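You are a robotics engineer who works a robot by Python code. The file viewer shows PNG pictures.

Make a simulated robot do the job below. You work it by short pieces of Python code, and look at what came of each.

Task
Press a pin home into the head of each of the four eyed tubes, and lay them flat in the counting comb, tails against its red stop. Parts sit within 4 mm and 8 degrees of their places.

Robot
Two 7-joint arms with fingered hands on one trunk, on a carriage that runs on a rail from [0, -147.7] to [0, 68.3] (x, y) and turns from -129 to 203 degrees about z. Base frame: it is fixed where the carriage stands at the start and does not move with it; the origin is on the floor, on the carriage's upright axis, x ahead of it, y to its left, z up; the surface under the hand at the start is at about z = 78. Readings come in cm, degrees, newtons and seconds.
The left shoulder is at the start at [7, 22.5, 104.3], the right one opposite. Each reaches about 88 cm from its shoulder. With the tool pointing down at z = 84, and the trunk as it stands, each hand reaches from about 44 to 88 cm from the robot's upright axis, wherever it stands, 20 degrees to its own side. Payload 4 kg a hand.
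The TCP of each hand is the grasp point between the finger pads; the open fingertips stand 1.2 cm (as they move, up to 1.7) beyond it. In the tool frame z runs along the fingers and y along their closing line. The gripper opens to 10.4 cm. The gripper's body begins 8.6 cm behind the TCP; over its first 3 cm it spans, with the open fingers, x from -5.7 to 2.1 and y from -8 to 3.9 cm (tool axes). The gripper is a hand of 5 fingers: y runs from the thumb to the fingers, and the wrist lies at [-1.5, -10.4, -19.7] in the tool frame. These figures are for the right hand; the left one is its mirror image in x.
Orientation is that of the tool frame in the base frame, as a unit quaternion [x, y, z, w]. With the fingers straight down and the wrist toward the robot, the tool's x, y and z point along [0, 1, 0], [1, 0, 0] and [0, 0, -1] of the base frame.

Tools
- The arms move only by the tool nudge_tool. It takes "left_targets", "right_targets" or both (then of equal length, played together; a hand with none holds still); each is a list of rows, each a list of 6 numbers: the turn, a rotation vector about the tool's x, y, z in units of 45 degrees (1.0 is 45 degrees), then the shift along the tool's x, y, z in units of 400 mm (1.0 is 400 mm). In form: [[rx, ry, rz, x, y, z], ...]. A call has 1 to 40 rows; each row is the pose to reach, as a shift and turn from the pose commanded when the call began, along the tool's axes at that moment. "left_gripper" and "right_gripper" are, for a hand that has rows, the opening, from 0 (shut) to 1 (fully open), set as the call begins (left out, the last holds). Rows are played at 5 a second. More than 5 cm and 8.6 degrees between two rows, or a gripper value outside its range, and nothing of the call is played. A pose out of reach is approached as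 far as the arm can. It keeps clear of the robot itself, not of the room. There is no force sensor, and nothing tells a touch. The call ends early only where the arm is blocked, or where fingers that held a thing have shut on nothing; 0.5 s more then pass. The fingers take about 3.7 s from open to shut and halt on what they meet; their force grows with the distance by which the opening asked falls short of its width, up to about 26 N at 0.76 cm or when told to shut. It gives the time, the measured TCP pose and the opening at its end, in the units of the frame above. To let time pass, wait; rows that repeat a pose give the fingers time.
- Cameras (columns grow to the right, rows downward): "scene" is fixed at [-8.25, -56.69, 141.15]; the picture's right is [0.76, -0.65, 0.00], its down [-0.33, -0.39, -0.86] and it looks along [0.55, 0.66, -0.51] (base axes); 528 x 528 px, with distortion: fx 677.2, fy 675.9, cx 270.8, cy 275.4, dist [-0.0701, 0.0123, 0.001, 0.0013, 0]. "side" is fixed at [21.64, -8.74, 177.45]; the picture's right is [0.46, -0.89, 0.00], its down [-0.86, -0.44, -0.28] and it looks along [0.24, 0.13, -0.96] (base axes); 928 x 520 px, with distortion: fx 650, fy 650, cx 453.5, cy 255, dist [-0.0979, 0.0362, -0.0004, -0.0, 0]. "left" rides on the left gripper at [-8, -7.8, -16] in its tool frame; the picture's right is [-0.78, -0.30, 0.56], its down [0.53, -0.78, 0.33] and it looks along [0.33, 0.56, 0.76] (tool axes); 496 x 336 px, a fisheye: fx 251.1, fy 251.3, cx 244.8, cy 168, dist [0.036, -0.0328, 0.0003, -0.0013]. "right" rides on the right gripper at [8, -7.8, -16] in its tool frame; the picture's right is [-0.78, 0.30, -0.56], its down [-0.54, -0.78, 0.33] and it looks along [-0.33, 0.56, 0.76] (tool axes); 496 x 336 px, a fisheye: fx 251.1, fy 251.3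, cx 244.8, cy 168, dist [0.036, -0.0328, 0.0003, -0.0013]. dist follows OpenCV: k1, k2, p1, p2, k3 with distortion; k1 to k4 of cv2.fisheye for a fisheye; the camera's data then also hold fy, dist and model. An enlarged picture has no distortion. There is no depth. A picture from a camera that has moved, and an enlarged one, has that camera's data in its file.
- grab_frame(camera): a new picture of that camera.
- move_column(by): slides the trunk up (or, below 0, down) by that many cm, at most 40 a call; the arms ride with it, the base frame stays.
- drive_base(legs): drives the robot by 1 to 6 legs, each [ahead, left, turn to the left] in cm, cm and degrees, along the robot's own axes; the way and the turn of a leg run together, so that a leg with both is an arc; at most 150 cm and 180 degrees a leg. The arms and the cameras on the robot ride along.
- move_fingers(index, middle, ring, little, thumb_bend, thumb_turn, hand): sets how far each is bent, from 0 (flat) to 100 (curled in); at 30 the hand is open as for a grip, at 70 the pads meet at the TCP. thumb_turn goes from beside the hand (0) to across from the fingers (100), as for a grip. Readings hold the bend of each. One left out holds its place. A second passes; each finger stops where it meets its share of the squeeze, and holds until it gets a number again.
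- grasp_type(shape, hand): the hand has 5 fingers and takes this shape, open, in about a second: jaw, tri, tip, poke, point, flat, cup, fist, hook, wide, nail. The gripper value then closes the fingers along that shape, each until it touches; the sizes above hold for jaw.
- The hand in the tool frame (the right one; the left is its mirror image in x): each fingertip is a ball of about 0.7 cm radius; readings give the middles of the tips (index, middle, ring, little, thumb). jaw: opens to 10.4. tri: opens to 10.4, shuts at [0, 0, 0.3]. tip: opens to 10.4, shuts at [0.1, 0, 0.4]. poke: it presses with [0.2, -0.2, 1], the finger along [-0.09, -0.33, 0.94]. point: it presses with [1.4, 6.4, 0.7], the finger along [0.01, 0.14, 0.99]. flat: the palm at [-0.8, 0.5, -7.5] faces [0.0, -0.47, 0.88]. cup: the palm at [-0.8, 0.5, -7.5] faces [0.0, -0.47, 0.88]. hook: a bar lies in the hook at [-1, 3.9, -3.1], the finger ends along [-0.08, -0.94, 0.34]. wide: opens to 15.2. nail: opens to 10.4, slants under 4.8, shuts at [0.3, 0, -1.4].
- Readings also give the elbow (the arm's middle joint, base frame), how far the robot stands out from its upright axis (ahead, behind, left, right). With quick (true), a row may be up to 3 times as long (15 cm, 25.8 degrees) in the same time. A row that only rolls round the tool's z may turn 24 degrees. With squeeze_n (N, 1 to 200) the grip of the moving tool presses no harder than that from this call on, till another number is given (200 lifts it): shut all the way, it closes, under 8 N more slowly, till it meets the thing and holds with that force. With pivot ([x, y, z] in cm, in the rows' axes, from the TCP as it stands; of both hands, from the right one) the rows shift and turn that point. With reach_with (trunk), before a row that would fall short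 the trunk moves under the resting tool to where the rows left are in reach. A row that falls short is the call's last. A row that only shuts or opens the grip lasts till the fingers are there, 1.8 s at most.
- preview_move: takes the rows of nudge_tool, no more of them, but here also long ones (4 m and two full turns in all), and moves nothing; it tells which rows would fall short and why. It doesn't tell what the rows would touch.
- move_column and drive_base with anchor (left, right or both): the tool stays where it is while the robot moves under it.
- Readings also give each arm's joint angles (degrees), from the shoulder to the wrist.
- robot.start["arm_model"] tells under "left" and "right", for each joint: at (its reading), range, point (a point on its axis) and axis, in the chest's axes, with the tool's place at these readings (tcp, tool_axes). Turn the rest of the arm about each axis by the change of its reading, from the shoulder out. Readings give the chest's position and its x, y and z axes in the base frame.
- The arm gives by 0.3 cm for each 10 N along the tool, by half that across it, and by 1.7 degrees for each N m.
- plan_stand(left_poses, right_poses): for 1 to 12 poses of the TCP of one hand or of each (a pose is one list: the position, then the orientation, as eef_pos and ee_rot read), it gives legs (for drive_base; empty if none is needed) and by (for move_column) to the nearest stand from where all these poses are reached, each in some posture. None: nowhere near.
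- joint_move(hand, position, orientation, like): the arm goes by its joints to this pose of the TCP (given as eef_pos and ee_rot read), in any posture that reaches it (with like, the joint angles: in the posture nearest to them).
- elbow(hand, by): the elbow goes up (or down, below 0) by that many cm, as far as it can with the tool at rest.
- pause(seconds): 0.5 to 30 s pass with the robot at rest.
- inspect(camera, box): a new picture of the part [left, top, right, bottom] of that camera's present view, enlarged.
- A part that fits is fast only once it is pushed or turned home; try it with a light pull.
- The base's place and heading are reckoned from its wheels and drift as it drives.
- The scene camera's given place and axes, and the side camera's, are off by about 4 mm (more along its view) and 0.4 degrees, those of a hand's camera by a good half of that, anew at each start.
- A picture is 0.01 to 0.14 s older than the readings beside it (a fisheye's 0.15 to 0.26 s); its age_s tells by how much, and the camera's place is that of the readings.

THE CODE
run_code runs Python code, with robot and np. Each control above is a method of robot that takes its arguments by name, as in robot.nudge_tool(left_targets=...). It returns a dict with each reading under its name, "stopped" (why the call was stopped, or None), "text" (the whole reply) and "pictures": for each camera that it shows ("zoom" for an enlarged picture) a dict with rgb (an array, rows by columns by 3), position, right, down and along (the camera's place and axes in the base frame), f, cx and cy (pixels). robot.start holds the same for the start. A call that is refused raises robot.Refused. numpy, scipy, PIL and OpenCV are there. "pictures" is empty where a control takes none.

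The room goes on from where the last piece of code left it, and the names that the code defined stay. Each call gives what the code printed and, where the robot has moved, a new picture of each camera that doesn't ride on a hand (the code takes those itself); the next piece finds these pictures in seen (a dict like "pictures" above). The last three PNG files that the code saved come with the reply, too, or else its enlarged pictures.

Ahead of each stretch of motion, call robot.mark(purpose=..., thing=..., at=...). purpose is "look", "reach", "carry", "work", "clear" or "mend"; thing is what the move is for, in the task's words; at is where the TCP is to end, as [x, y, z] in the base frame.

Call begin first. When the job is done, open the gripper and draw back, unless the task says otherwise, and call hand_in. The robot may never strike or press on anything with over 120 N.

Request:
begin()

```text
The code runs in /workdir/runs/start0.
t: 0.0
left_eef_pos: [56.03, 18.68, 106.08]
left_ee_rot: [0.707, 0.707, 0.001, 0.0]
left_width: 10.35
left_shape: jaw
left_bend: [30.0, 30.0, 30.0, 30.0, 30.0, 97.0]
left_fingertips: [[-0.58, 5.75, 0.27], [1.09, 5.92, 0.38], [2.83, 6.06, 0.02], [4.36, 5.72, -1.86], [0.0, -5.91, 0.2]]
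left_joint angles: [84.0, 33.8, -40.8, 102.9, 57.7, -115.2, 46.2]
left_elbow: [36.09, 40.31, 102.9]
right_eef_pos: [52.53, -33.23, 101.9]
right_ee_rot: [0.707, 0.707, 0.001, -0.001]
right_width: 10.39
right_shape: jaw
right_bend: [30.0, 30.0, 30.0, 30.0, 30.0, 97.0]
right_fingertips: [[0.57, 5.8, 0.36], [-1.13, 6.01, 0.44], [-2.79, 5.96, -0.01], [-4.32, 5.74, -1.86], [0.01, -5.92, 0.2]]
right_joint angles: [73.3, 60.6, -35.2, 110.7, -110.5, 102.3, -144.1]
right_elbow: [24.39, -51.66, 100.49]
trunk travel left (down, up): [-53.8, 40.2]
robot x, y, heading: [-0.24, -0.02, -0.0]
stands out: [63.7, 22.8, 90.3, 169.7]
chest position: [-0.05, -0.02, 104.27]
chest axes: [[1.0, 0.0, 0.0], [0.0, 1.0, 0.0], [0.0, 0.0, 1.0]]
at 0 s; pictures: scene, side
```

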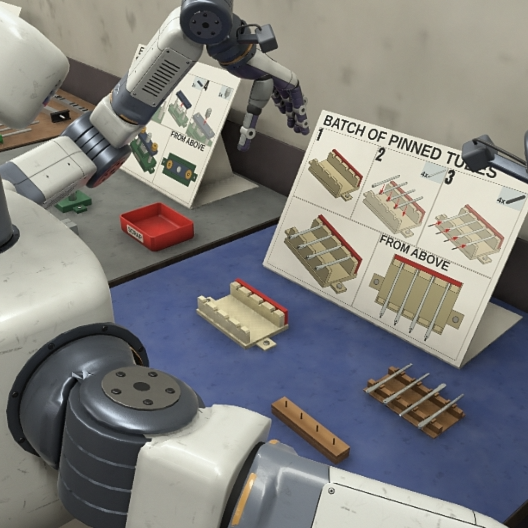

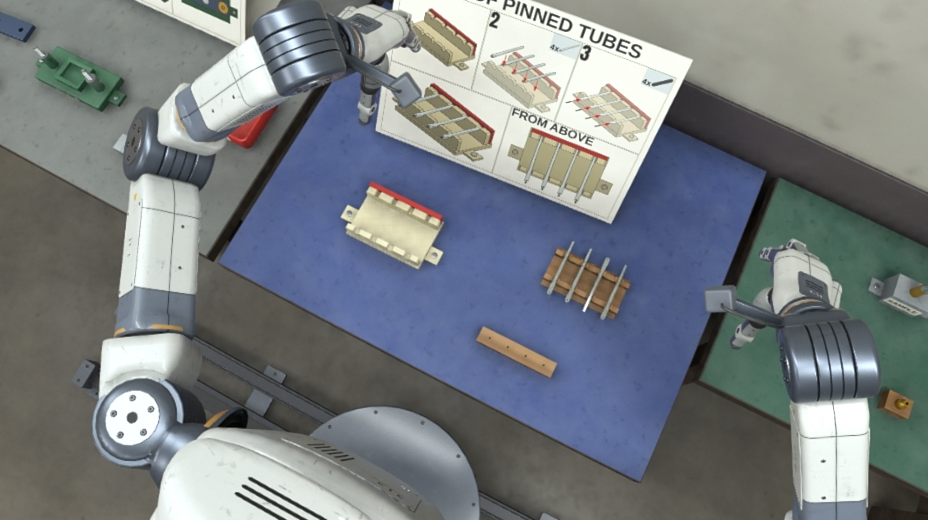

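```python
from PIL import Image
import cv2
def save(p,name):
    Image.fromarray(p['rgb']).save(name)
print(robot.start.keys())
for k,p in robot.start['pictures'].items():
    print(k,{a:b for a,b in p.items() if a!='rgb'})
r=robot.inspect(camera='scene',box=[260,100,528,380]); save(r['pictures']['zoom'],'a.png'); print({a:b for a,b in r['pictures']['zoom'].items() if a!='rgb'}, r['pictures']['zoom']['rgb'].shape)
r=robot.inspect(camera='side',box=[530,225,650,330]); save(r['pictures']['zoom'],'b.png')
r=robot.inspect(camera='side',box=[330,170,460,280]); save(r['pictures']['zoom'],'c.png')
print(robot.start['arm_model'])
```

```text
dict_keys(['stopped', 'text', 't', 'left_eef_pos', 'left_ee_rot', 'left_width', 'left_shape', 'left_bend', 'left_fingertips', 'left_joint angles', 'left_elbow', 'right_eef_pos', 'right_ee_rot', 'right_width', 'right_shape', 'right_bend', 'right_fingertips', 'right_joint angles', 'right_elbow', 'trunk travel left (down, up)', 'robot x, y, heading', 'stands out', 'chest position', 'chest axes', 'pictures', 'arm_model'])
scene {'position': array([ -8.25, -56.69, 141.15]), 'right': array([ 0.764 , -0.6452,  0.    ]), 'down': array([-0.331 , -0.392 , -0.8583]), 'along': array([ 0.5538,  0.6558, -0.5131]), 'f': 677.2, 'cx': 270.8, 'cy': 275.4, 'fy': 675.9, 'dist': array([-0.0701,  0.0123,  0.001 ,  0.0013,  0.    ]), 'model': 'radial', 'age_s': 0.044}
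right {'position': array([ 44.46, -25.06, 117.88]), 'right': array([ 0.2965, -0.7762,  0.5565]), 'down': array([-0.7771, -0.5347, -0.332 ]), 'along': array([ 0.5553, -0.334 , -0.7616]), 'f': 251.1, 'cx': 244.8, 'cy': 168.0, 'fy': 251.3, 'dist': array([ 0.036 , -0.0328,  0.0003, -0.0013]), 'model': 'fisheye', 'age_s': 0.232}
left {'position': array([ 48.32,  10.56, 122.2 ]), 'right': array([-0.2983, -0.7764, -0.5553]), 'down': array([-0.7764,  0.5358, -0.332 ]), 'along': array([ 0.5553,  0.3321, -0.7625]), 'f': 251.1, 'cx': 244.8, 'cy': 168.0, 'fy': 251.3, 'dist': array([ 0.036 , -0.0328,  0.0003, -0.0013]), 'model': 'fisheye', 'age_s': 0.22}
side {'position': array([ 21.64,  -8.74, 177.45]), 'right': array([ 0.4567, -0.8896,  0.    ]), 'down': array([-0.8553, -0.4391, -0.2752]), 'along': array([ 0.2449,  0.1257, -0.9614]), 'f': 650.0, 'cx': 453.5, 'cy': 255.0, 'fy': 650.0, 'dist': array([-0.0979,  0.0362, -0.0004, -0.    ,  0.    ]), 'model': 'radial', 'age_s': 0.026}
{'position': array([ -8.25, -56.69, 141.15]), 'right': array([ 0.764 , -0.6452,  0.    ]), 'down': array([-0.331 , -0.392 , -0.8583]), 'along': array([ 0.5538,  0.6558, -0.5131]), 'f': 1258.0, 'cx': 31.9, 'cy': 331.4, 'age_s': 0.044} (528, 528, 3)
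{'left': {'at': [84.04, 33.79, -40.8, 102.89, 57.73, -115.17, 46.24], 'range': [[-66.0, 170.0], [-23.0, 147.0], [-147.0, 147.0], [2.0, 144.0], [-164.0, 164.0], [-115.0, 115.0], [-172.0, 172.0]], 'point': [[7.0, 15.5, 0.0], [7.0, 22.5, 0.0], [15.43, 28.17, -0.88], [35.98, 40.32, -1.5], [40.3, 34.47, 5.98], [45.62, 20.26, 21.57], [48.93, 20.25, 17.18]], 'axis': [[0.0, -1.0, 0.0], [0.1039, 0.0, 0.9946], [-0.8266, -0.5562, 0.0863], [0.3509, -0.6291, -0.6936], [-0.2446, 0.6534, -0.7164], [-0.5769, -0.6919, -0.4341], [-0.6013, 0.0001, 0.799]], 'slides': [False, False, False, False, False, False, False], 'tcp': [56.05, 18.75, 1.84], 'tool_axes': [[-0.0003, 1.0, -0.0003], [1.0, 0.0003, -0.0006], [-0.0006, -0.0003, -1.0]]}, 'right': {'at': [73.3, 60.65, -35.23, 110.71, -110.46, 102.29, -144.12], 'range': [[-66.0, 170.0], [-23.0, 147.0], [-147.0, 147.0], [2.0, 144.0], [-164.0, 164.0], [-115.0, 115.0], [-172.0, 172.0]], 'point': [[7.0, -15.5, 0.0], [7.0, -22.5, 0.0], [11.79, -31.39, -1.44], [24.39, -51.57, -3.51], [30.94, -47.14, 3.29], [41.91, -34.67, 17.36], [45.22, -34.67, 12.97]], 'axis': [[0.0, -1.0, 0.0], [-0.2874, 0.0, -0.9578], [0.4695, -0.8716, -0.1409], [-0.5162, -0.4004, 0.7571], [0.504, 0.5727, 0.6465], [-0.4684, 0.8101, -0.3526], [0.6017, 0.0003, -0.7987]], 'slides': [False, False, False, False, False, False, False], 'tcp': [52.35, -33.17, -2.36], 'tool_axes': [[-0.0003, 1.0, 0.0001], [1.0, 0.0003, -0.0001], [-0.0001, 0.0001, -1.0]]}}
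at 0 s; pictures: a.png, b.png, c.png
```

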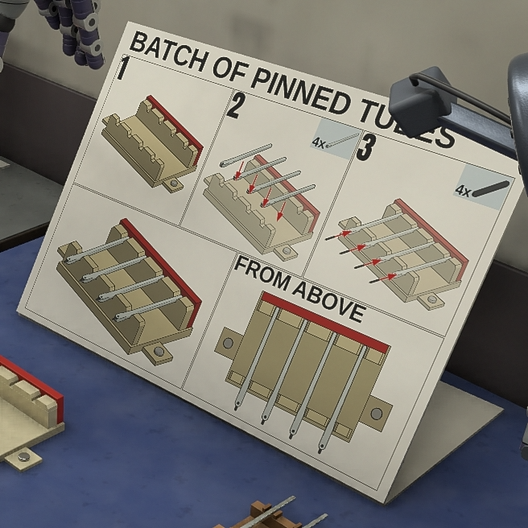

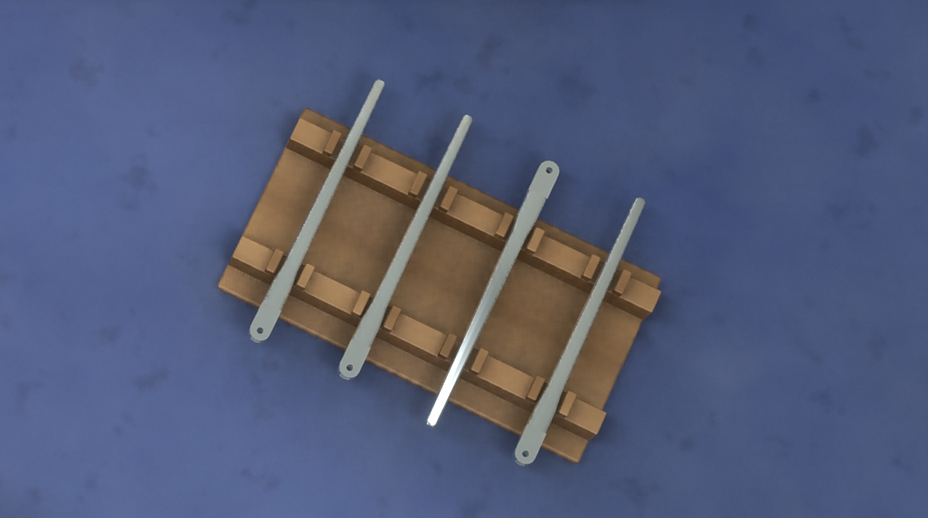

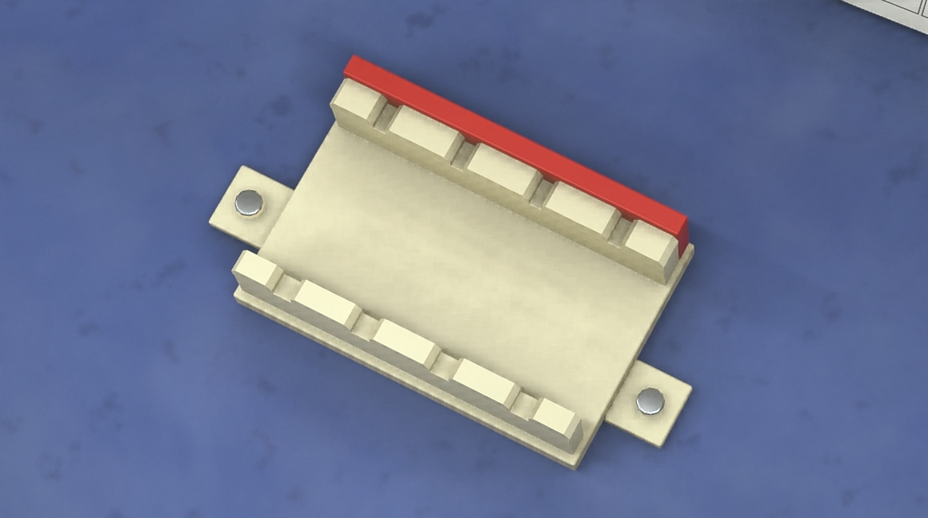

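```python
r=robot.inspect(camera='scene',box=[415,165,528,278]); save(r['pictures']['zoom'],'a.png')
r=robot.inspect(camera='scene',box=[365,240,475,350]); save(r['pictures']['zoom'],'b.png')
r=robot.inspect(camera='scene',box=[265,380,355,470]); save(r['pictures']['zoom'],'c.png')
```

```text
at 0 s; pictures: a.png, b.png, c.png
```

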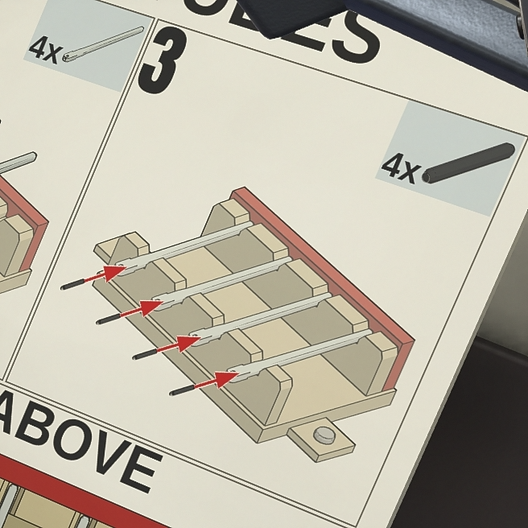

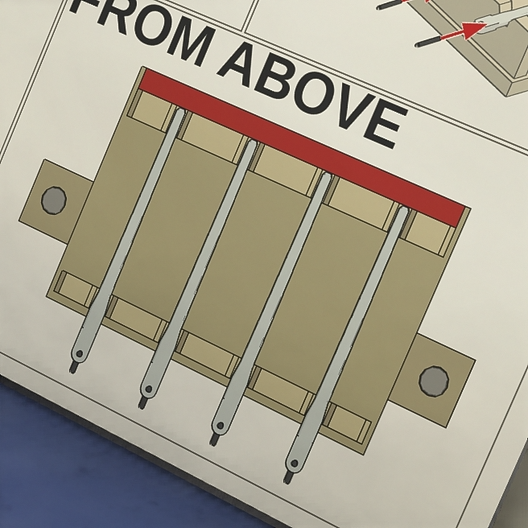

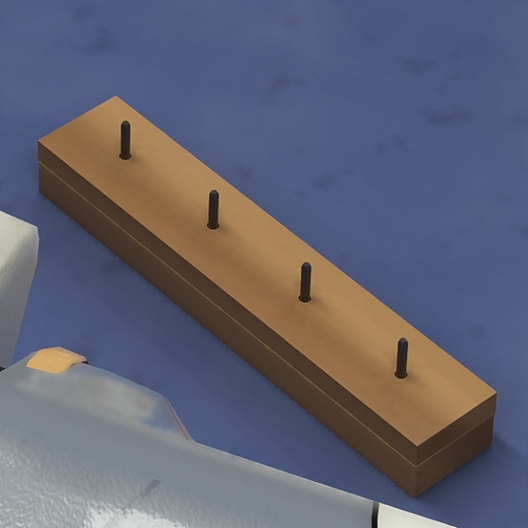

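```python
r=robot.inspect(camera='scene',box=[360,345,470,455]); save(r['pictures']['zoom'],'a.png')
r=robot.inspect(camera='scene',box=[190,260,300,370]); save(r['pictures']['zoom'],'b.png')
r=robot.inspect(camera='side',box=[465,320,570,385]); save(r['pictures']['zoom'],'c.png')
```

```text
at 0 s; pictures: a.png, b.png, c.png
```

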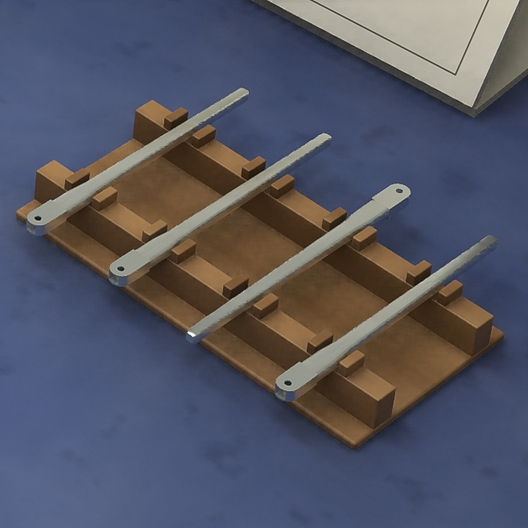

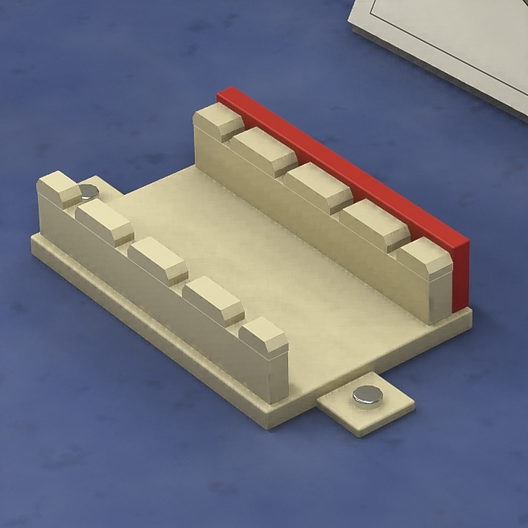

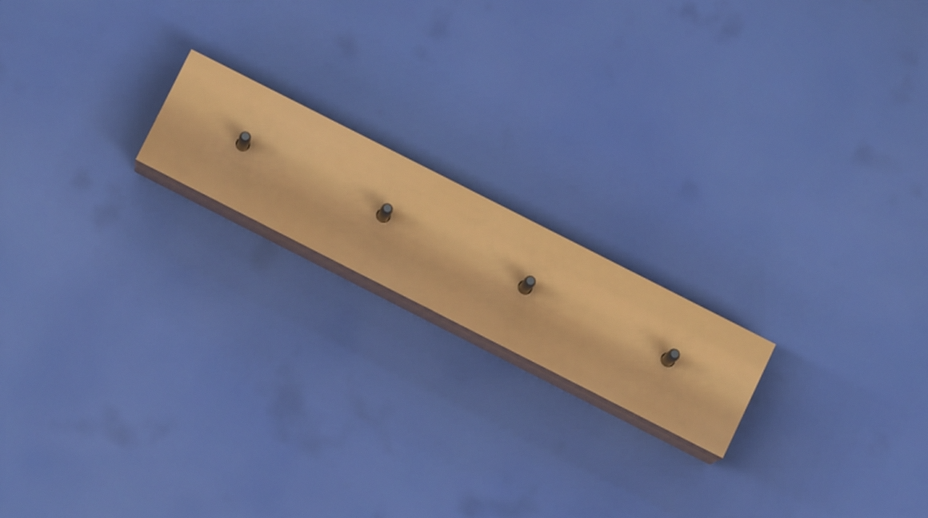

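```python
Z={}
def zoom(cam,box,name=None,up=1):
    p=robot.inspect(camera=cam,box=box)['pictures']['zoom']
    if name:
        im=Image.fromarray(p['rgb'])
        if up!=1: im=im.resize((int(im.width*up),int(im.height*up)),Image.LANCZOS)
        im.save(name)
    return p
p=zoom('scene',[405,410,440,445],'a.png'); print(p['f'])
p=zoom('scene',[418,160,452,194],'b.png'); print(p['f'])
p=zoom('scene',[280,215,360,295],'c.png',1.8); print(p['f'])
```

```text
10018.3
10091.6
4453.8
at 0 s; pictures: a.png, b.png, c.png
```

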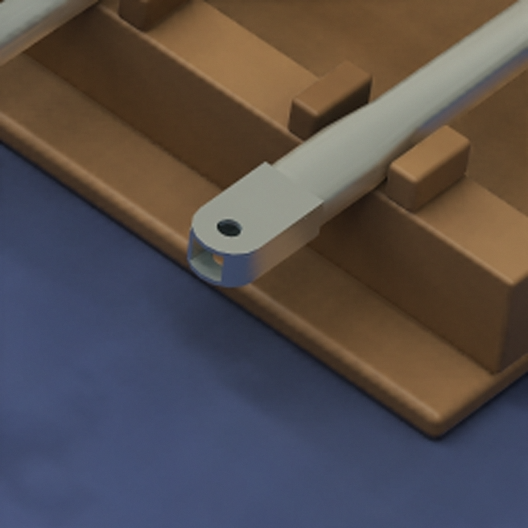

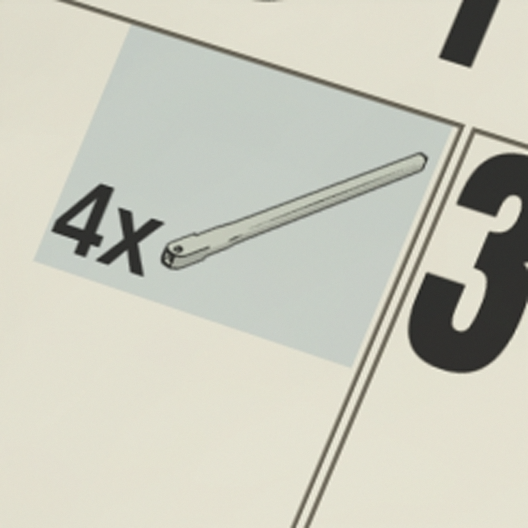

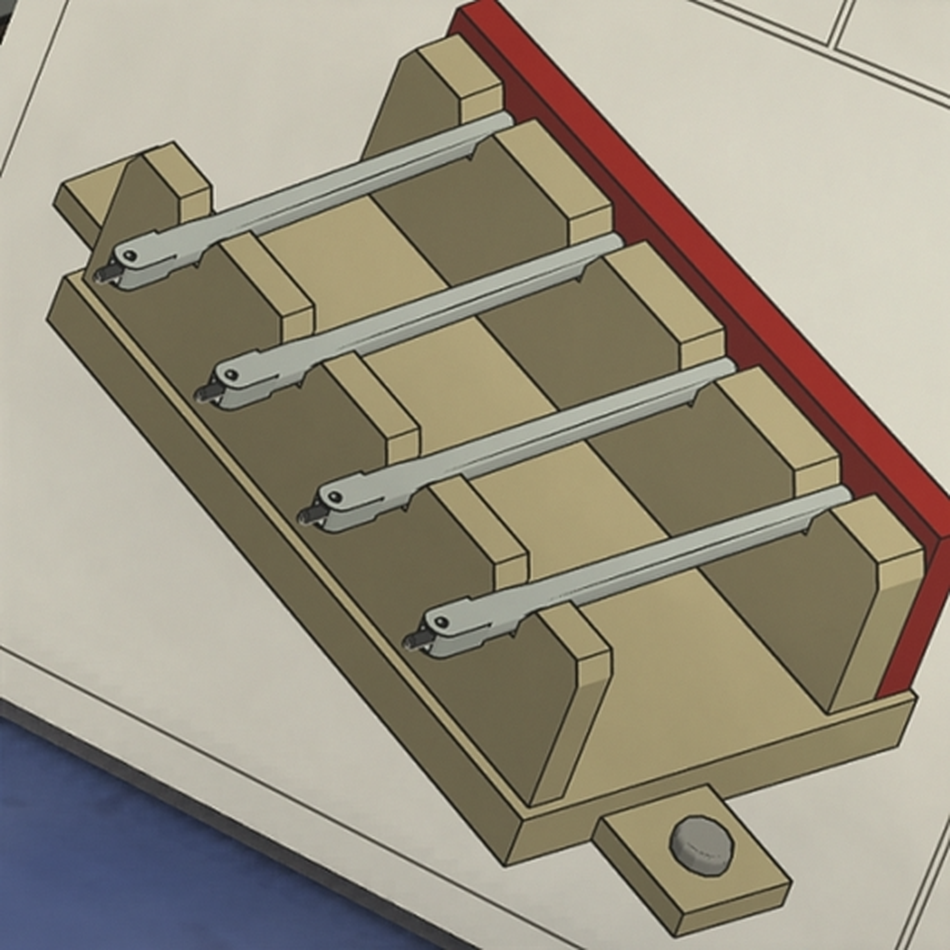

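```python
p=zoom('side',[470,20,690,170],'a.png'); print(p['f'])
save(robot.start['pictures']['left'],'b.png');save(robot.start['pictures']['right'],'c.png')
```

```text
2166.6
at 0 s; pictures: a.png, b.png, c.png
```

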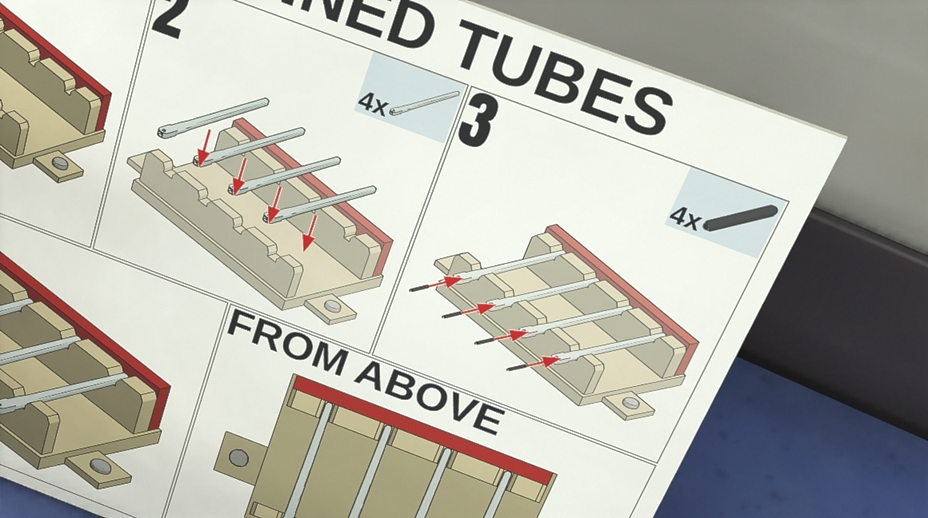

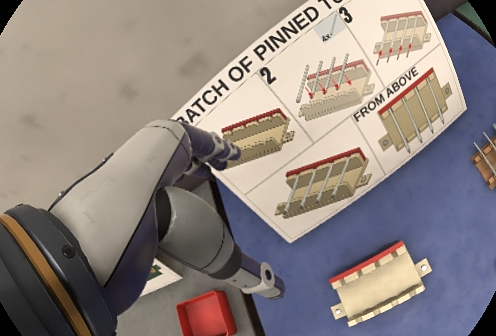

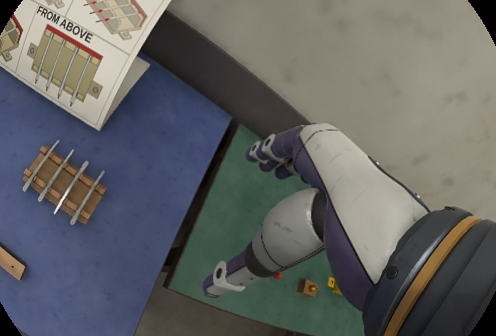

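```python
from scipy.spatial.transform import Rotation as Rot
from scipy.optimize import least_squares
np.set_printoptions(precision=3,suppress=True,linewidth=160)
def ray(p,u,v):
    d=np.array(p['right'])*(u-p['cx'])/p['f']+np.array(p['down'])*(v-p['cy'])/p['f']+np.array(p['along'])
    return np.array(p['position'],float),d/np.linalg.norm(d)
def tri(obs):
    A=np.zeros((3,3));b=np.zeros(3);R=[]
    for p,u,v in obs:
        o,d=ray(p,u,v);M=np.eye(3)-np.outer(d,d);A+=M;b+=M@o;R.append((o,M))
    x=np.linalg.solve(A,b)
    return x,[round(float(np.linalg.norm(M@(x-o))),3) for o,M in R]
def onz(p,u,v,z):
    o,d=ray(p,u,v);return o+d*(z-o[2])/d[2]
def proj(p,X):
    X=np.array(X,float)-np.array(p['position']);z=X@np.array(p['along'])
    return np.stack([p['cx']+p['f']*(X@np.array(p['right']))/z,p['cy']+p['f']*(X@np.array(p['down']))/z],-1)
Z['sc_rack']=zoom('scene',[360,345,470,455]);Z['sc_comb']=zoom('scene',[190,260,300,370]);Z['sc_pin']=zoom('scene',[265,380,355,470])
Z['si_rack']=zoom('side',[530,225,650,330]);Z['si_comb']=zoom('side',[330,170,460,280]);Z['si_pin']=zoom('side',[465,320,570,385])
pairs={'pin':[('top1',125.5,123,245.5,136),('top2',213.5,192.5,387,208),('top3',306,265,530,280.5),('top4',402.5,340.5,674,353.5),
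 ('bot1',125,156,243,143),('bot2',213,225.5,384,215.5),('bot3',305,298.5,526.5,287),('bot4',401,374,669,359),
 ('c1',116,96,192,49),('c2',38,141,136,159),('c3',416,447,723,458),('c4',497,394,775,345)],
 'rack':[('eye1',37.5,218,259.5,330.5),('eye2',120,269,349.5,367.5),('eye3',399,190.5,549,170),('eye4',288,383.5,525.5,453.5),
 ('tail1',246,92,380,81),('tail2',329,137,468,116),('tail3',189,337,431,424),('tail4',495,240,640,199),('b1',356,447,578,462),('b2',16,214,219,287)],
 'comb':[('r1',233,86,353,55),('r2',217,94,344,72),('r3',454,249,678,235),('r4',470,240,687,216),('s2',367,394,650,401),('t1',360,433,661,445),('t2',415,403,691,387),('b1',271,415,576,465)]}
for k,L in pairs.items():
    for n,a,b,c,d in L:
        print(k,n,*tri([(Z['sc_'+k],a,b),(Z['si_'+k],c,d)]))
Z['r_rack']=zoom('right',[10,130,120,230],'a.png');Z['l_comb']=zoom('left',[320,235,440,335],'b.png');Z['r_pin']=zoom('right',[0,235,70,290],'c.png')
```

```text
pin top1 [36.998 -6.67  81.724] [0.284, 0.284]
pin top2 [36.995 -9.616 81.706] [0.288, 0.288]
pin top3 [ 36.998 -12.569  81.695] [0.29, 0.29]
pin top4 [ 36.998 -15.518  81.693] [0.294, 0.294]
pin bot1 [37.013 -6.663 80.732] [0.29, 0.29]
pin bot2 [36.995 -9.636 80.75 ] [0.29, 0.29]
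pin bot3 [ 37.005 -12.596  80.737] [0.301, 0.301]
pin bot4 [ 37.009 -15.541  80.74 ] [0.304, 0.304]
pin c1 [38.182 -5.008 80.747] [0.284, 0.284]
pin c2 [35.822 -5.004 80.73 ] [0.281, 0.281]
pin c3 [ 35.808 -17.207  80.71 ] [0.312, 0.312]
pin c4 [ 38.177 -17.21   80.681] [0.289, 0.289]
rack eye1 [ 47.375 -11.575  80.94 ] [0.289, 0.289]
rack eye2 [ 47.576 -14.534  80.921] [0.306, 0.306]
rack eye3 [ 56.232 -17.492  80.96 ] [0.298, 0.298]
rack eye4 [ 47.602 -20.459  80.89 ] [0.305, 0.305]
rack tail1 [ 56.552 -11.575  80.801] [0.276, 0.276]
rack tail2 [ 56.77  -14.533  80.798] [0.275, 0.275]
rack tail3 [ 47.123 -17.493  80.751] [0.341, 0.341]
rack tail4 [ 56.759 -20.447  80.759] [0.279, 0.279]
rack b1 [ 48.542 -22.223  79.302] [0.298, 0.298]
rack b2 [48.477 -9.88  79.377] [0.305, 0.305]
comb r1 [50.357 20.752 82.717] [0.231, 0.231]
comb r2 [49.684 20.754 82.655] [0.257, 0.257]
comb r3 [49.687  8.205 82.616] [0.261, 0.261]
comb r4 [50.404  8.241 82.638] [0.258, 0.258]
comb s2 [44.885  6.831 79.882] [0.277, 0.277]
comb t1 [43.806  5.874 79.425] [0.284, 0.284]
comb t2 [46.052  5.886 79.503] [0.256, 0.256]
comb b1 [41.854  7.965 79.862] [0.236, 0.236]
at 0 s; pictures: a.png, b.png, c.png
```

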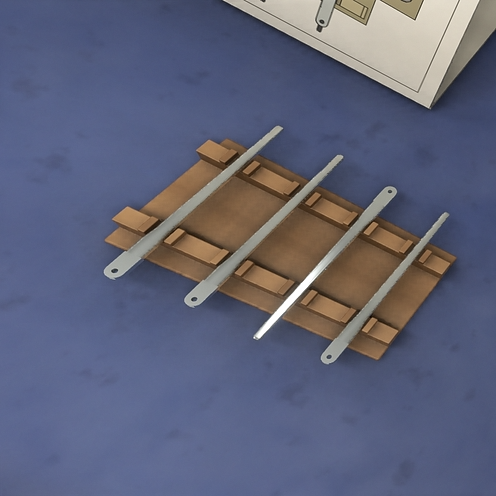

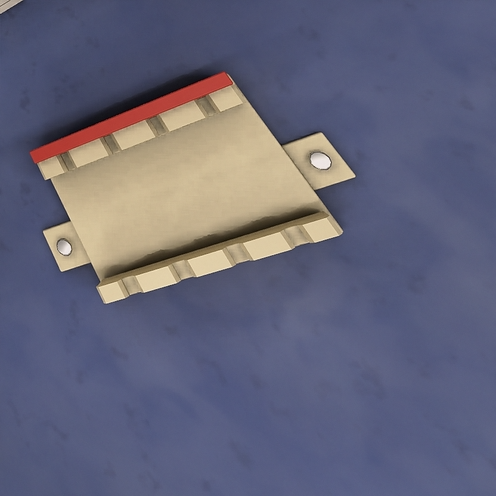

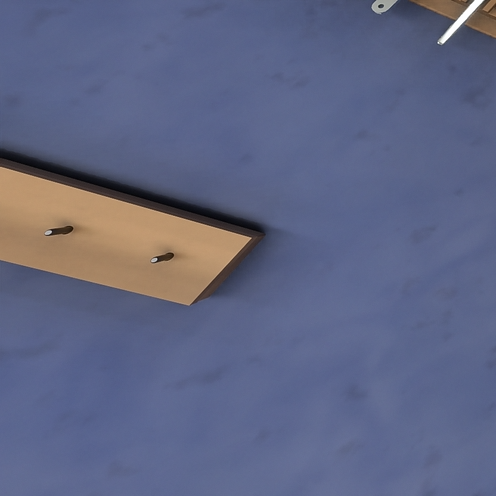

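```python
Z['sc_pin4']=zoom('scene',[322,430,356,464],'a.png',1.8)
Z['si_card']=zoom('side',[515,150,595,210],'b.png')
Z['si_card3']=zoom('side',[560,80,650,140],'c.png')
print(Z['sc_pin4']['f'],Z['si_card']['f'],Z['si_card3']['f'])
```

```text
10091.6 5557.2 5424.0
at 0 s; pictures: a.png, b.png, c.png
```

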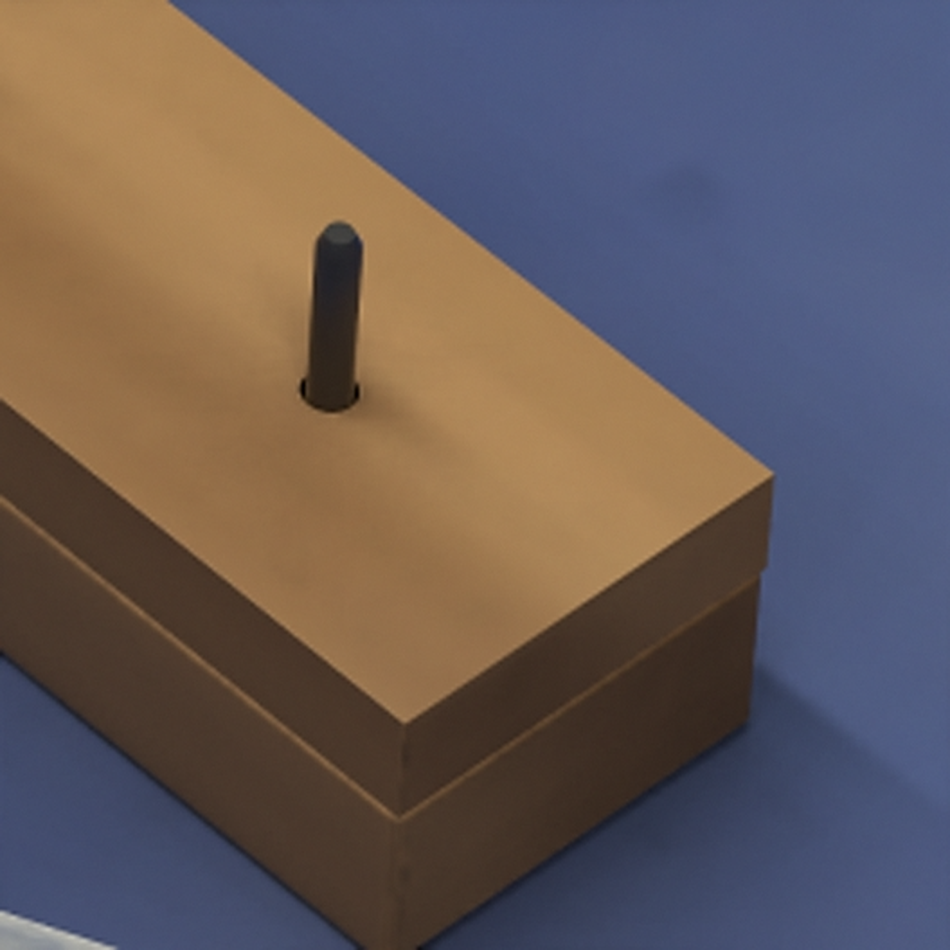

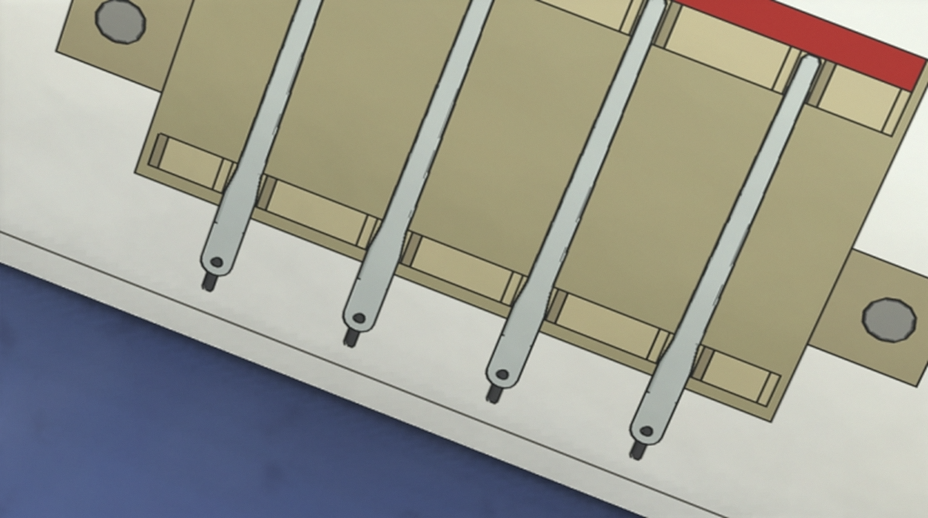

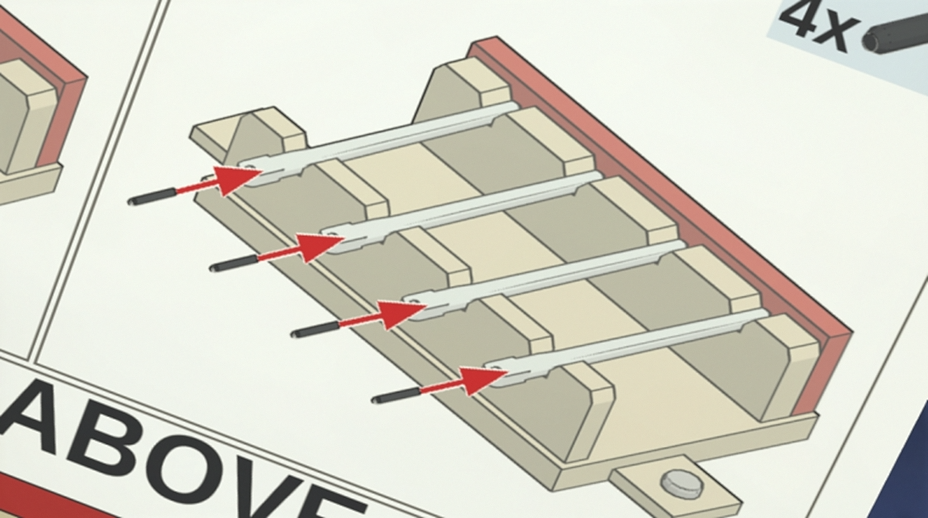

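```python
Z['sc_hand']=zoom('scene',[195,15,335,155],'a.png',1.8)
Z['sc_tail']=zoom('scene',[378,392,412,426],'b.png',1.8)
Z['si_hand']=zoom('side',[690,230,890,360],'c.png')
```

```text
at 0 s; pictures: a.png, b.png, c.png
```

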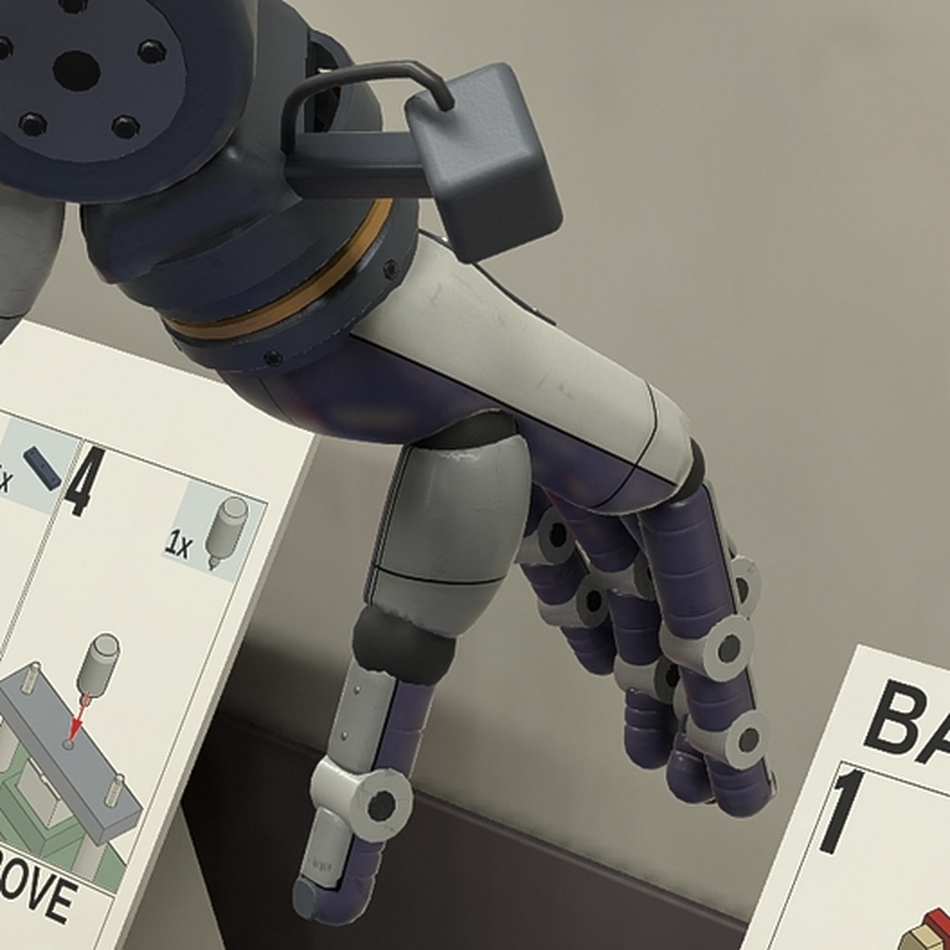

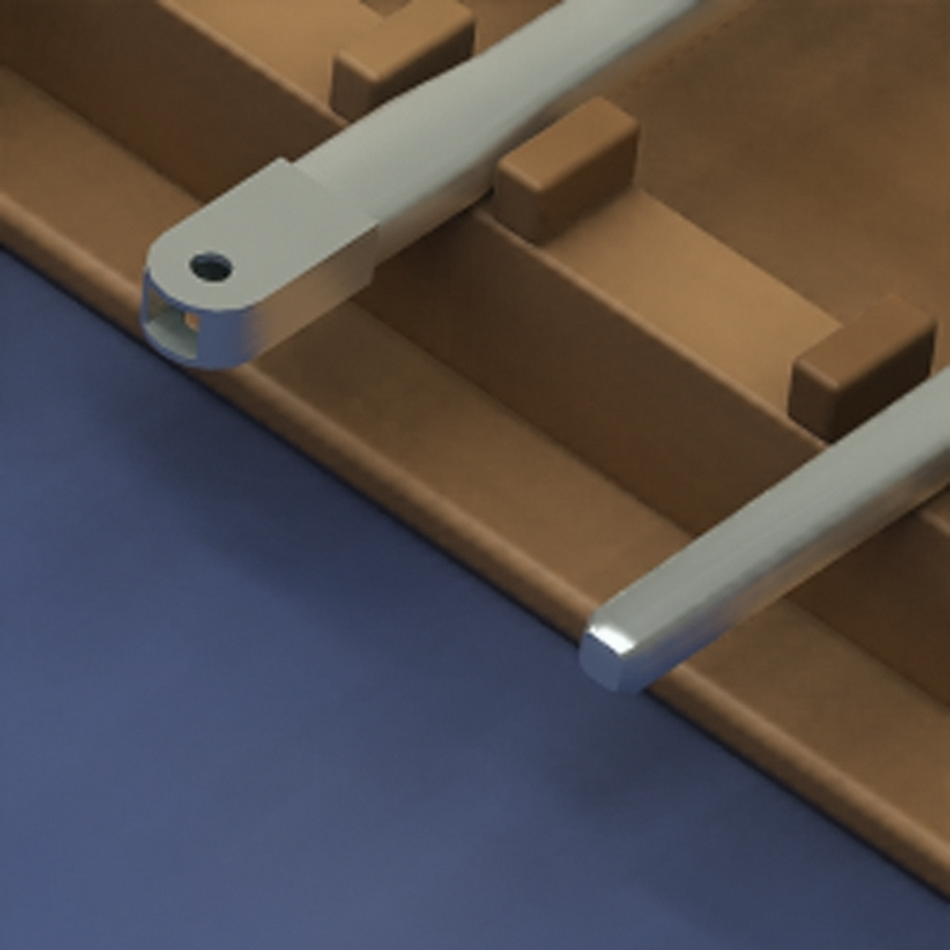

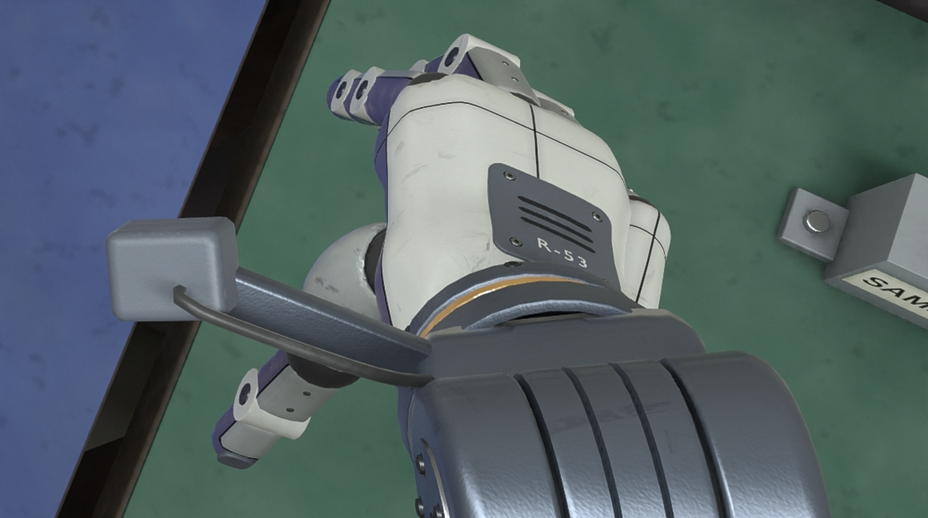

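```python
obs=[]
for k,L in pairs.items():
    for n,a,b,c,d in L:
        w=2.0 if n.startswith('tail') or n in('b1','b2','t1','t2','s2') else 0.8
        obs.append((k+n,'scene',Z['sc_'+k],a,b,w));obs.append((k+n,'side',Z['si_'+k],c,d,w))
for n,u,v in [('eye1',115,270.5),('eye2',194.5,299),('eye3',390,191),('eye4',329,356.5),('tail1',280,128),('tail2',340,157),('tail4',447,214),('b1',379,360),('b2',105,240)]:
    obs.append(('rack'+n,'right',Z['r_rack'],u,v,0.8 if 'eye' in n else 2))
for n,u,v in [('top3',49,233),('top4',154.5,260),('bot3',69,229),('bot4',169,256),('c3',190,305),('c4',252,237)]:
    obs.append(('pin'+n,'right',Z['r_pin'],u,v,1))
for n,u,v in [('r1',31,152),('r2',36,163),('r3',233,82),('r4',227,72),('s2',320,160),('t1',356,176),('t2',322,132)]:
    obs.append(('comb'+n,'left',Z['l_comb'],u,v,1.2))
def corr(p,e):
    Rc=np.array([p['right'],p['down'],p['along']]).T
    q=dict(p);q['position']=np.array(p['position'])+Rc@e[:3]
    R2=Rc@Rot.from_rotvec(np.radians(e[3:])).as_matrix()
    q['right'],q['down'],q['along']=R2.T
    return q
names=sorted({o[0] for o in obs});cams=['scene','side','left','right']
sig={'scene':np.array([.4,.4,.8,.4,.4,.4]),'side':np.array([.4,.4,.8,.4,.4,.4]),'left':np.array([.2,.2,.3,.25,.25,.25]),'right':np.array([.2,.2,.3,.25,.25,.25])}
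X0=np.array([tri([(o[2],o[3],o[4]) for o in obs if o[0]==n])[0] for n in names])
def res(x,con=True):
    E=dict(zip(cams,x[:24].reshape(4,6)));P=dict(zip(names,x[24:].reshape(-1,3)))
    r=[E[c]/sig[c] for c in cams]
    for n,c,p,u,v,w in obs: r.append((proj(corr(p,E[c]),P[n])-[u,v])/w)
    if con:
        for g in (['pintop%d'%i for i in (1,2,3,4)],['rackeye%d'%i for i in (1,2,3,4)],['combr%d'%i for i in (1,2,3,4)],['pinc%d'%i for i in (1,2,3,4)]):
            z=np.array([P[n][2] for n in g]);r.append((z-z.mean())/0.01)
    return np.concatenate(r)
s=least_squares(res,np.r_[np.zeros(24),X0.ravel()],loss='soft_l1')
E=dict(zip(cams,s.x[:24].reshape(4,6)));P=dict(zip(names,s.x[24:].reshape(-1,3)))
print(s.cost);print(E)
for n in names: print(n,P[n])
AM=robot.start['arm_model']
def fk(h,q,full=False):
    m=AM[h];R=np.eye(3);t=np.zeros(3);pts=[];axs=[]
    for a,p,q0,qi in zip(m['axis'],m['point'],m['at'],q):
        a=np.array(a);p=np.array(p);pts.append(R@p+t);axs.append(R@a)
        Ri=Rot.from_rotvec(a/np.linalg.norm(a)*np.radians(qi-q0)).as_matrix()
        t=R@(p-Ri@p)+t;R=R@Ri
    pos=R@np.array(m['tcp'])+t;Rt=R@np.array(m['tool_axes']).T
    return (pos,Rt,np.array(pts),np.array(axs)) if full else (pos,Rt)
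```

```text
10.277171853206825
{'scene': array([ 0.117, -0.011, -0.069, -0.286, -0.074,  0.097]), 'side': array([-0.079,  0.02 ,  0.052, -0.034, -0.336,  0.189]), 'left': array([ 0.046,  0.05 ,  0.165,  0.006, -0.   ,  0.023]), 'right': array([ 0.061, -0.032, -0.155,  0.041,  0.05 ,  0.016])}
combb1 [41.923  8.571 78.806]
combr1 [50.575 21.534 81.578]
combr2 [49.874 21.51  81.576]
combr3 [49.844  8.791 81.576]
combr4 [50.559  8.821 81.579]
combs2 [45.     7.432 78.792]
combt1 [43.841  6.426 78.416]
combt2 [46.149  6.44  78.454]
pinbot1 [37.001 -6.228 79.764]
pinbot2 [36.977 -9.233 79.793]
pinbot3 [ 36.983 -12.224  79.785]
pinbot4 [ 36.977 -15.201  79.801]
pinc1 [38.186 -4.555 79.762]
pinc2 [35.802 -4.547 79.761]
pinc3 [ 35.769 -16.879  79.763]
pinc4 [ 38.145 -16.889  79.759]
pintop1 [36.987 -6.239 80.772]
pintop2 [36.975 -9.218 80.771]
pintop3 [ 36.967 -12.203  80.772]
pintop4 [ 36.965 -15.182  80.772]
rackb1 [ 48.564 -21.974  78.349]
rackb2 [48.545 -9.489 78.376]
rackeye1 [ 47.441 -11.219  79.958]
rackeye2 [ 47.63  -14.212  79.957]
rackeye3 [ 56.348 -17.208  79.959]
rackeye4 [ 47.629 -20.191  79.957]
racktail1 [ 56.659 -11.238  79.811]
racktail2 [ 56.855 -14.226  79.828]
racktail3 [ 47.158 -17.191  79.793]
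racktail4 [ 56.839 -20.201  79.8  ]
at 0 s; pictures: none, as the robot has not moved
```

```python
def cz(cam,box,name=None,up=1):
    return corr(zoom(cam,box,name,up),E[cam])
def undist(p,u,v):
    K=np.array([[p['f'],0,p['cx']],[0,p['fy'],p['cy']],[0,0,1]])
    if p['model']=='fisheye': a=cv2.fisheye.undistortPoints(np.array([[[u,v]]],float),K,np.array(p['dist']))[0,0]
    else: a=cv2.undistortPoints(np.array([[[u,v]]],float),K,np.array(p['dist']))[0,0]
    return p['cx']+p['f']*a[0],p['cy']+p['f']*a[1]
ps=corr(robot.start['pictures']['side'],E['side']);pc=corr(robot.start['pictures']['scene'],E['scene'])
for n,u,v in [('edgeL',217,262),('edgeR',641,482),('cardL',376,132),('cardR',611,222),('backR',767,172)]:
    print(n,onz(ps,*undist(ps,u,v),78.1))
def Rz(a): return Rot.from_euler('z',a,degrees=True).as_matrix()
def Ry(a): return Rot.from_euler('y',a,degrees=True).as_matrix()
def Rx(a): return Rot.from_euler('x',a,degrees=True).as_matrix()
RD={'left':np.array([[1,0,0],[0,-1,0],[0,0,-1.]]).T,'right':np.array([[-1,0,0],[0,1,0],[0,0,-1.]]).T}
def ik(h,pos,R,chest,q0,wq=0.002):
    rg=np.array(AM[h]['range'])
    def f(q):
        p,Rt=fk(h,q)
        return np.r_[p+chest-pos,np.degrees(Rot.from_matrix(R.T@Rt).as_rotvec())*0.5,wq*(q-q0)]
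    s=least_squares(f,np.clip(q0,rg[:,0]+.01,rg[:,1]-.01),bounds=(rg[:,0],rg[:,1]))
    return s.x,np.linalg.norm(s.fun[:6]),fk(h,s.x,True)[2][3]+chest
rng=np.random.default_rng(0)
th=10
for h in ('left','right'):
  sg=-1 if h=='left' else 1
  poses={'rack':([52,-14,79.8],Ry(th)@RD[h]),'rackrev':([52,-17,79.8],Rz(180)@Ry(th)@RD[h]),'press':([37,-11,85],Rz(sg*30)@Ry(th-90)@RD[h]),'comb':([45,15,81],Ry(th)@RD[h])}
  for dz in (0,20):
    for n,(p,R) in poses.items():
        S=[]
        for i in range(14):
            rg=np.array(AM[h]['range']);q0=rg[:,0]+(0.15+0.7*rng.random(7))*(rg[:,1]-rg[:,0]);q0[5]=sg*abs(q0[5])
            q,e,el=ik(h,np.array(p),R,np.array([0,0,104.27+dz]),q0)
            if e<0.1 and q[5]*sg>0:S.append((min((q-rg[:,0]).min(),(rg[:,1]-q).min()),q,el))
        S.sort(key=lambda a:-a[0])
        print(h,dz,n,len(S))
        for m,q,el in S[:2]: print('    ',round(m),q.round(0),el.round(0))
```

```text
edgeL [28.26  38.176 78.1  ]
edgeR [ 28.182 -35.496  78.1  ]
cardL [59.859 26.326 78.1  ]
cardR [ 63.073 -15.376  78.1  ]
backR [ 83.424 -35.595  78.1  ]
left 0 rack 5
     28 [ 74.   5. -74.  69.  96. -69. -29.] [40. 23. 96.]
     20 [ 60.  -3. -49.  69.  72. -86. -30.] [37. 19. 88.]
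left 0 rackrev 0
left 0 press 9
     7 [ 55.  32. -93. 137. -14. -39. -15.] [31. 39. 87.]
     7 [ 59.  32. -96. 137. -16. -40. -11.] [32. 39. 89.]
left 0 comb 6
     39 [ 83.  55. -89. 105. 118. -65. -44.] [ 28.  49. 102.]
     31 [ 55.  48. -51. 105. 102. -84. -37.] [27. 47. 92.]
left 20 rack 6
     18 [ 50.  -5. -60.  49.  75. -67. -51.] [ 34.  18. 103.]
     13 [ 43. -10. -40.  49.  56. -75. -55.] [ 31.  15. 101.]
left 20 rackrev 0
left 20 press 9
     35 [ 13.  29. -71. 109. -23.  -4. -40.] [14. 37. 94.]
     35 [ 10.  28. -68. 109.  13.  -4. -77.] [13. 37. 94.]
left 20 comb 9
     53 [ 52.  46. -77.  91. 101. -59. -57.] [ 27.  46. 109.]
     43 [ 37.  41. -54.  91.  89. -72. -56.] [ 24.  44. 104.]
right 0 rack 4
     40 [ 73.  44. -74.  88. -68.  75. 132.] [ 32. -45.  97.]
     29 [ 61.  39. -55.  88. -79.  86. 135.] [ 31. -43.  92.]
right 0 rackrev 5
     12 [ 102.   25. -114.  105. -100.  103.   -9.] [ 38. -35. 110.]
     0 [  90.   28.  -99.  105. -110.  115.  -13.] [ 38. -37. 104.]
right 0 press 12
     1 [ -9.  77. -24. 143. -36.  10.   5.] [  7. -55.  95.]
     1 [-18.  69. -12. 143. -63.  17.  31.] [  5. -54.  91.]
right 0 comb 6
     13 [ 117.   -4. -134.   86.   -3.   30.  121.] [ 38. -19. 119.]
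     12 [ 118.   -5. -135.   86.    1.   30.  118.] [ 37. -18. 119.]
right 20 rack 9
     55 [ 61.  36. -86.  71. -68.  60. 113.] [ 32. -41. 110.]
     44 [  70.   36. -103.   71.  -54.   52.  108.] [ 34. -41. 114.]
right 20 rackrev 6
     23 [  78.   19. -119.   89. -118.   92.   -6.] [ 39. -32. 117.]
     2 [  48.   23.  -77.   89. -154.  113.  -28.] [ 31. -34. 103.]
right 20 press 9
     31 [-19.  47. -27. 113. -46.  31. -15.] [  1. -47. 101.]
     31 [-23.  41. -19. 113. -58.  37.  -7.] [ -1. -44.  99.]
right 20 comb 4
     24 [ 54.   5. -80.  71. -98.  56. 148.] [ 35. -23. 105.]
     24 [ 55.   5. -81.  71. -98.  55. 148.] [ 35. -23. 105.]
at 0 s; pictures: none, as the robot has not moved
```

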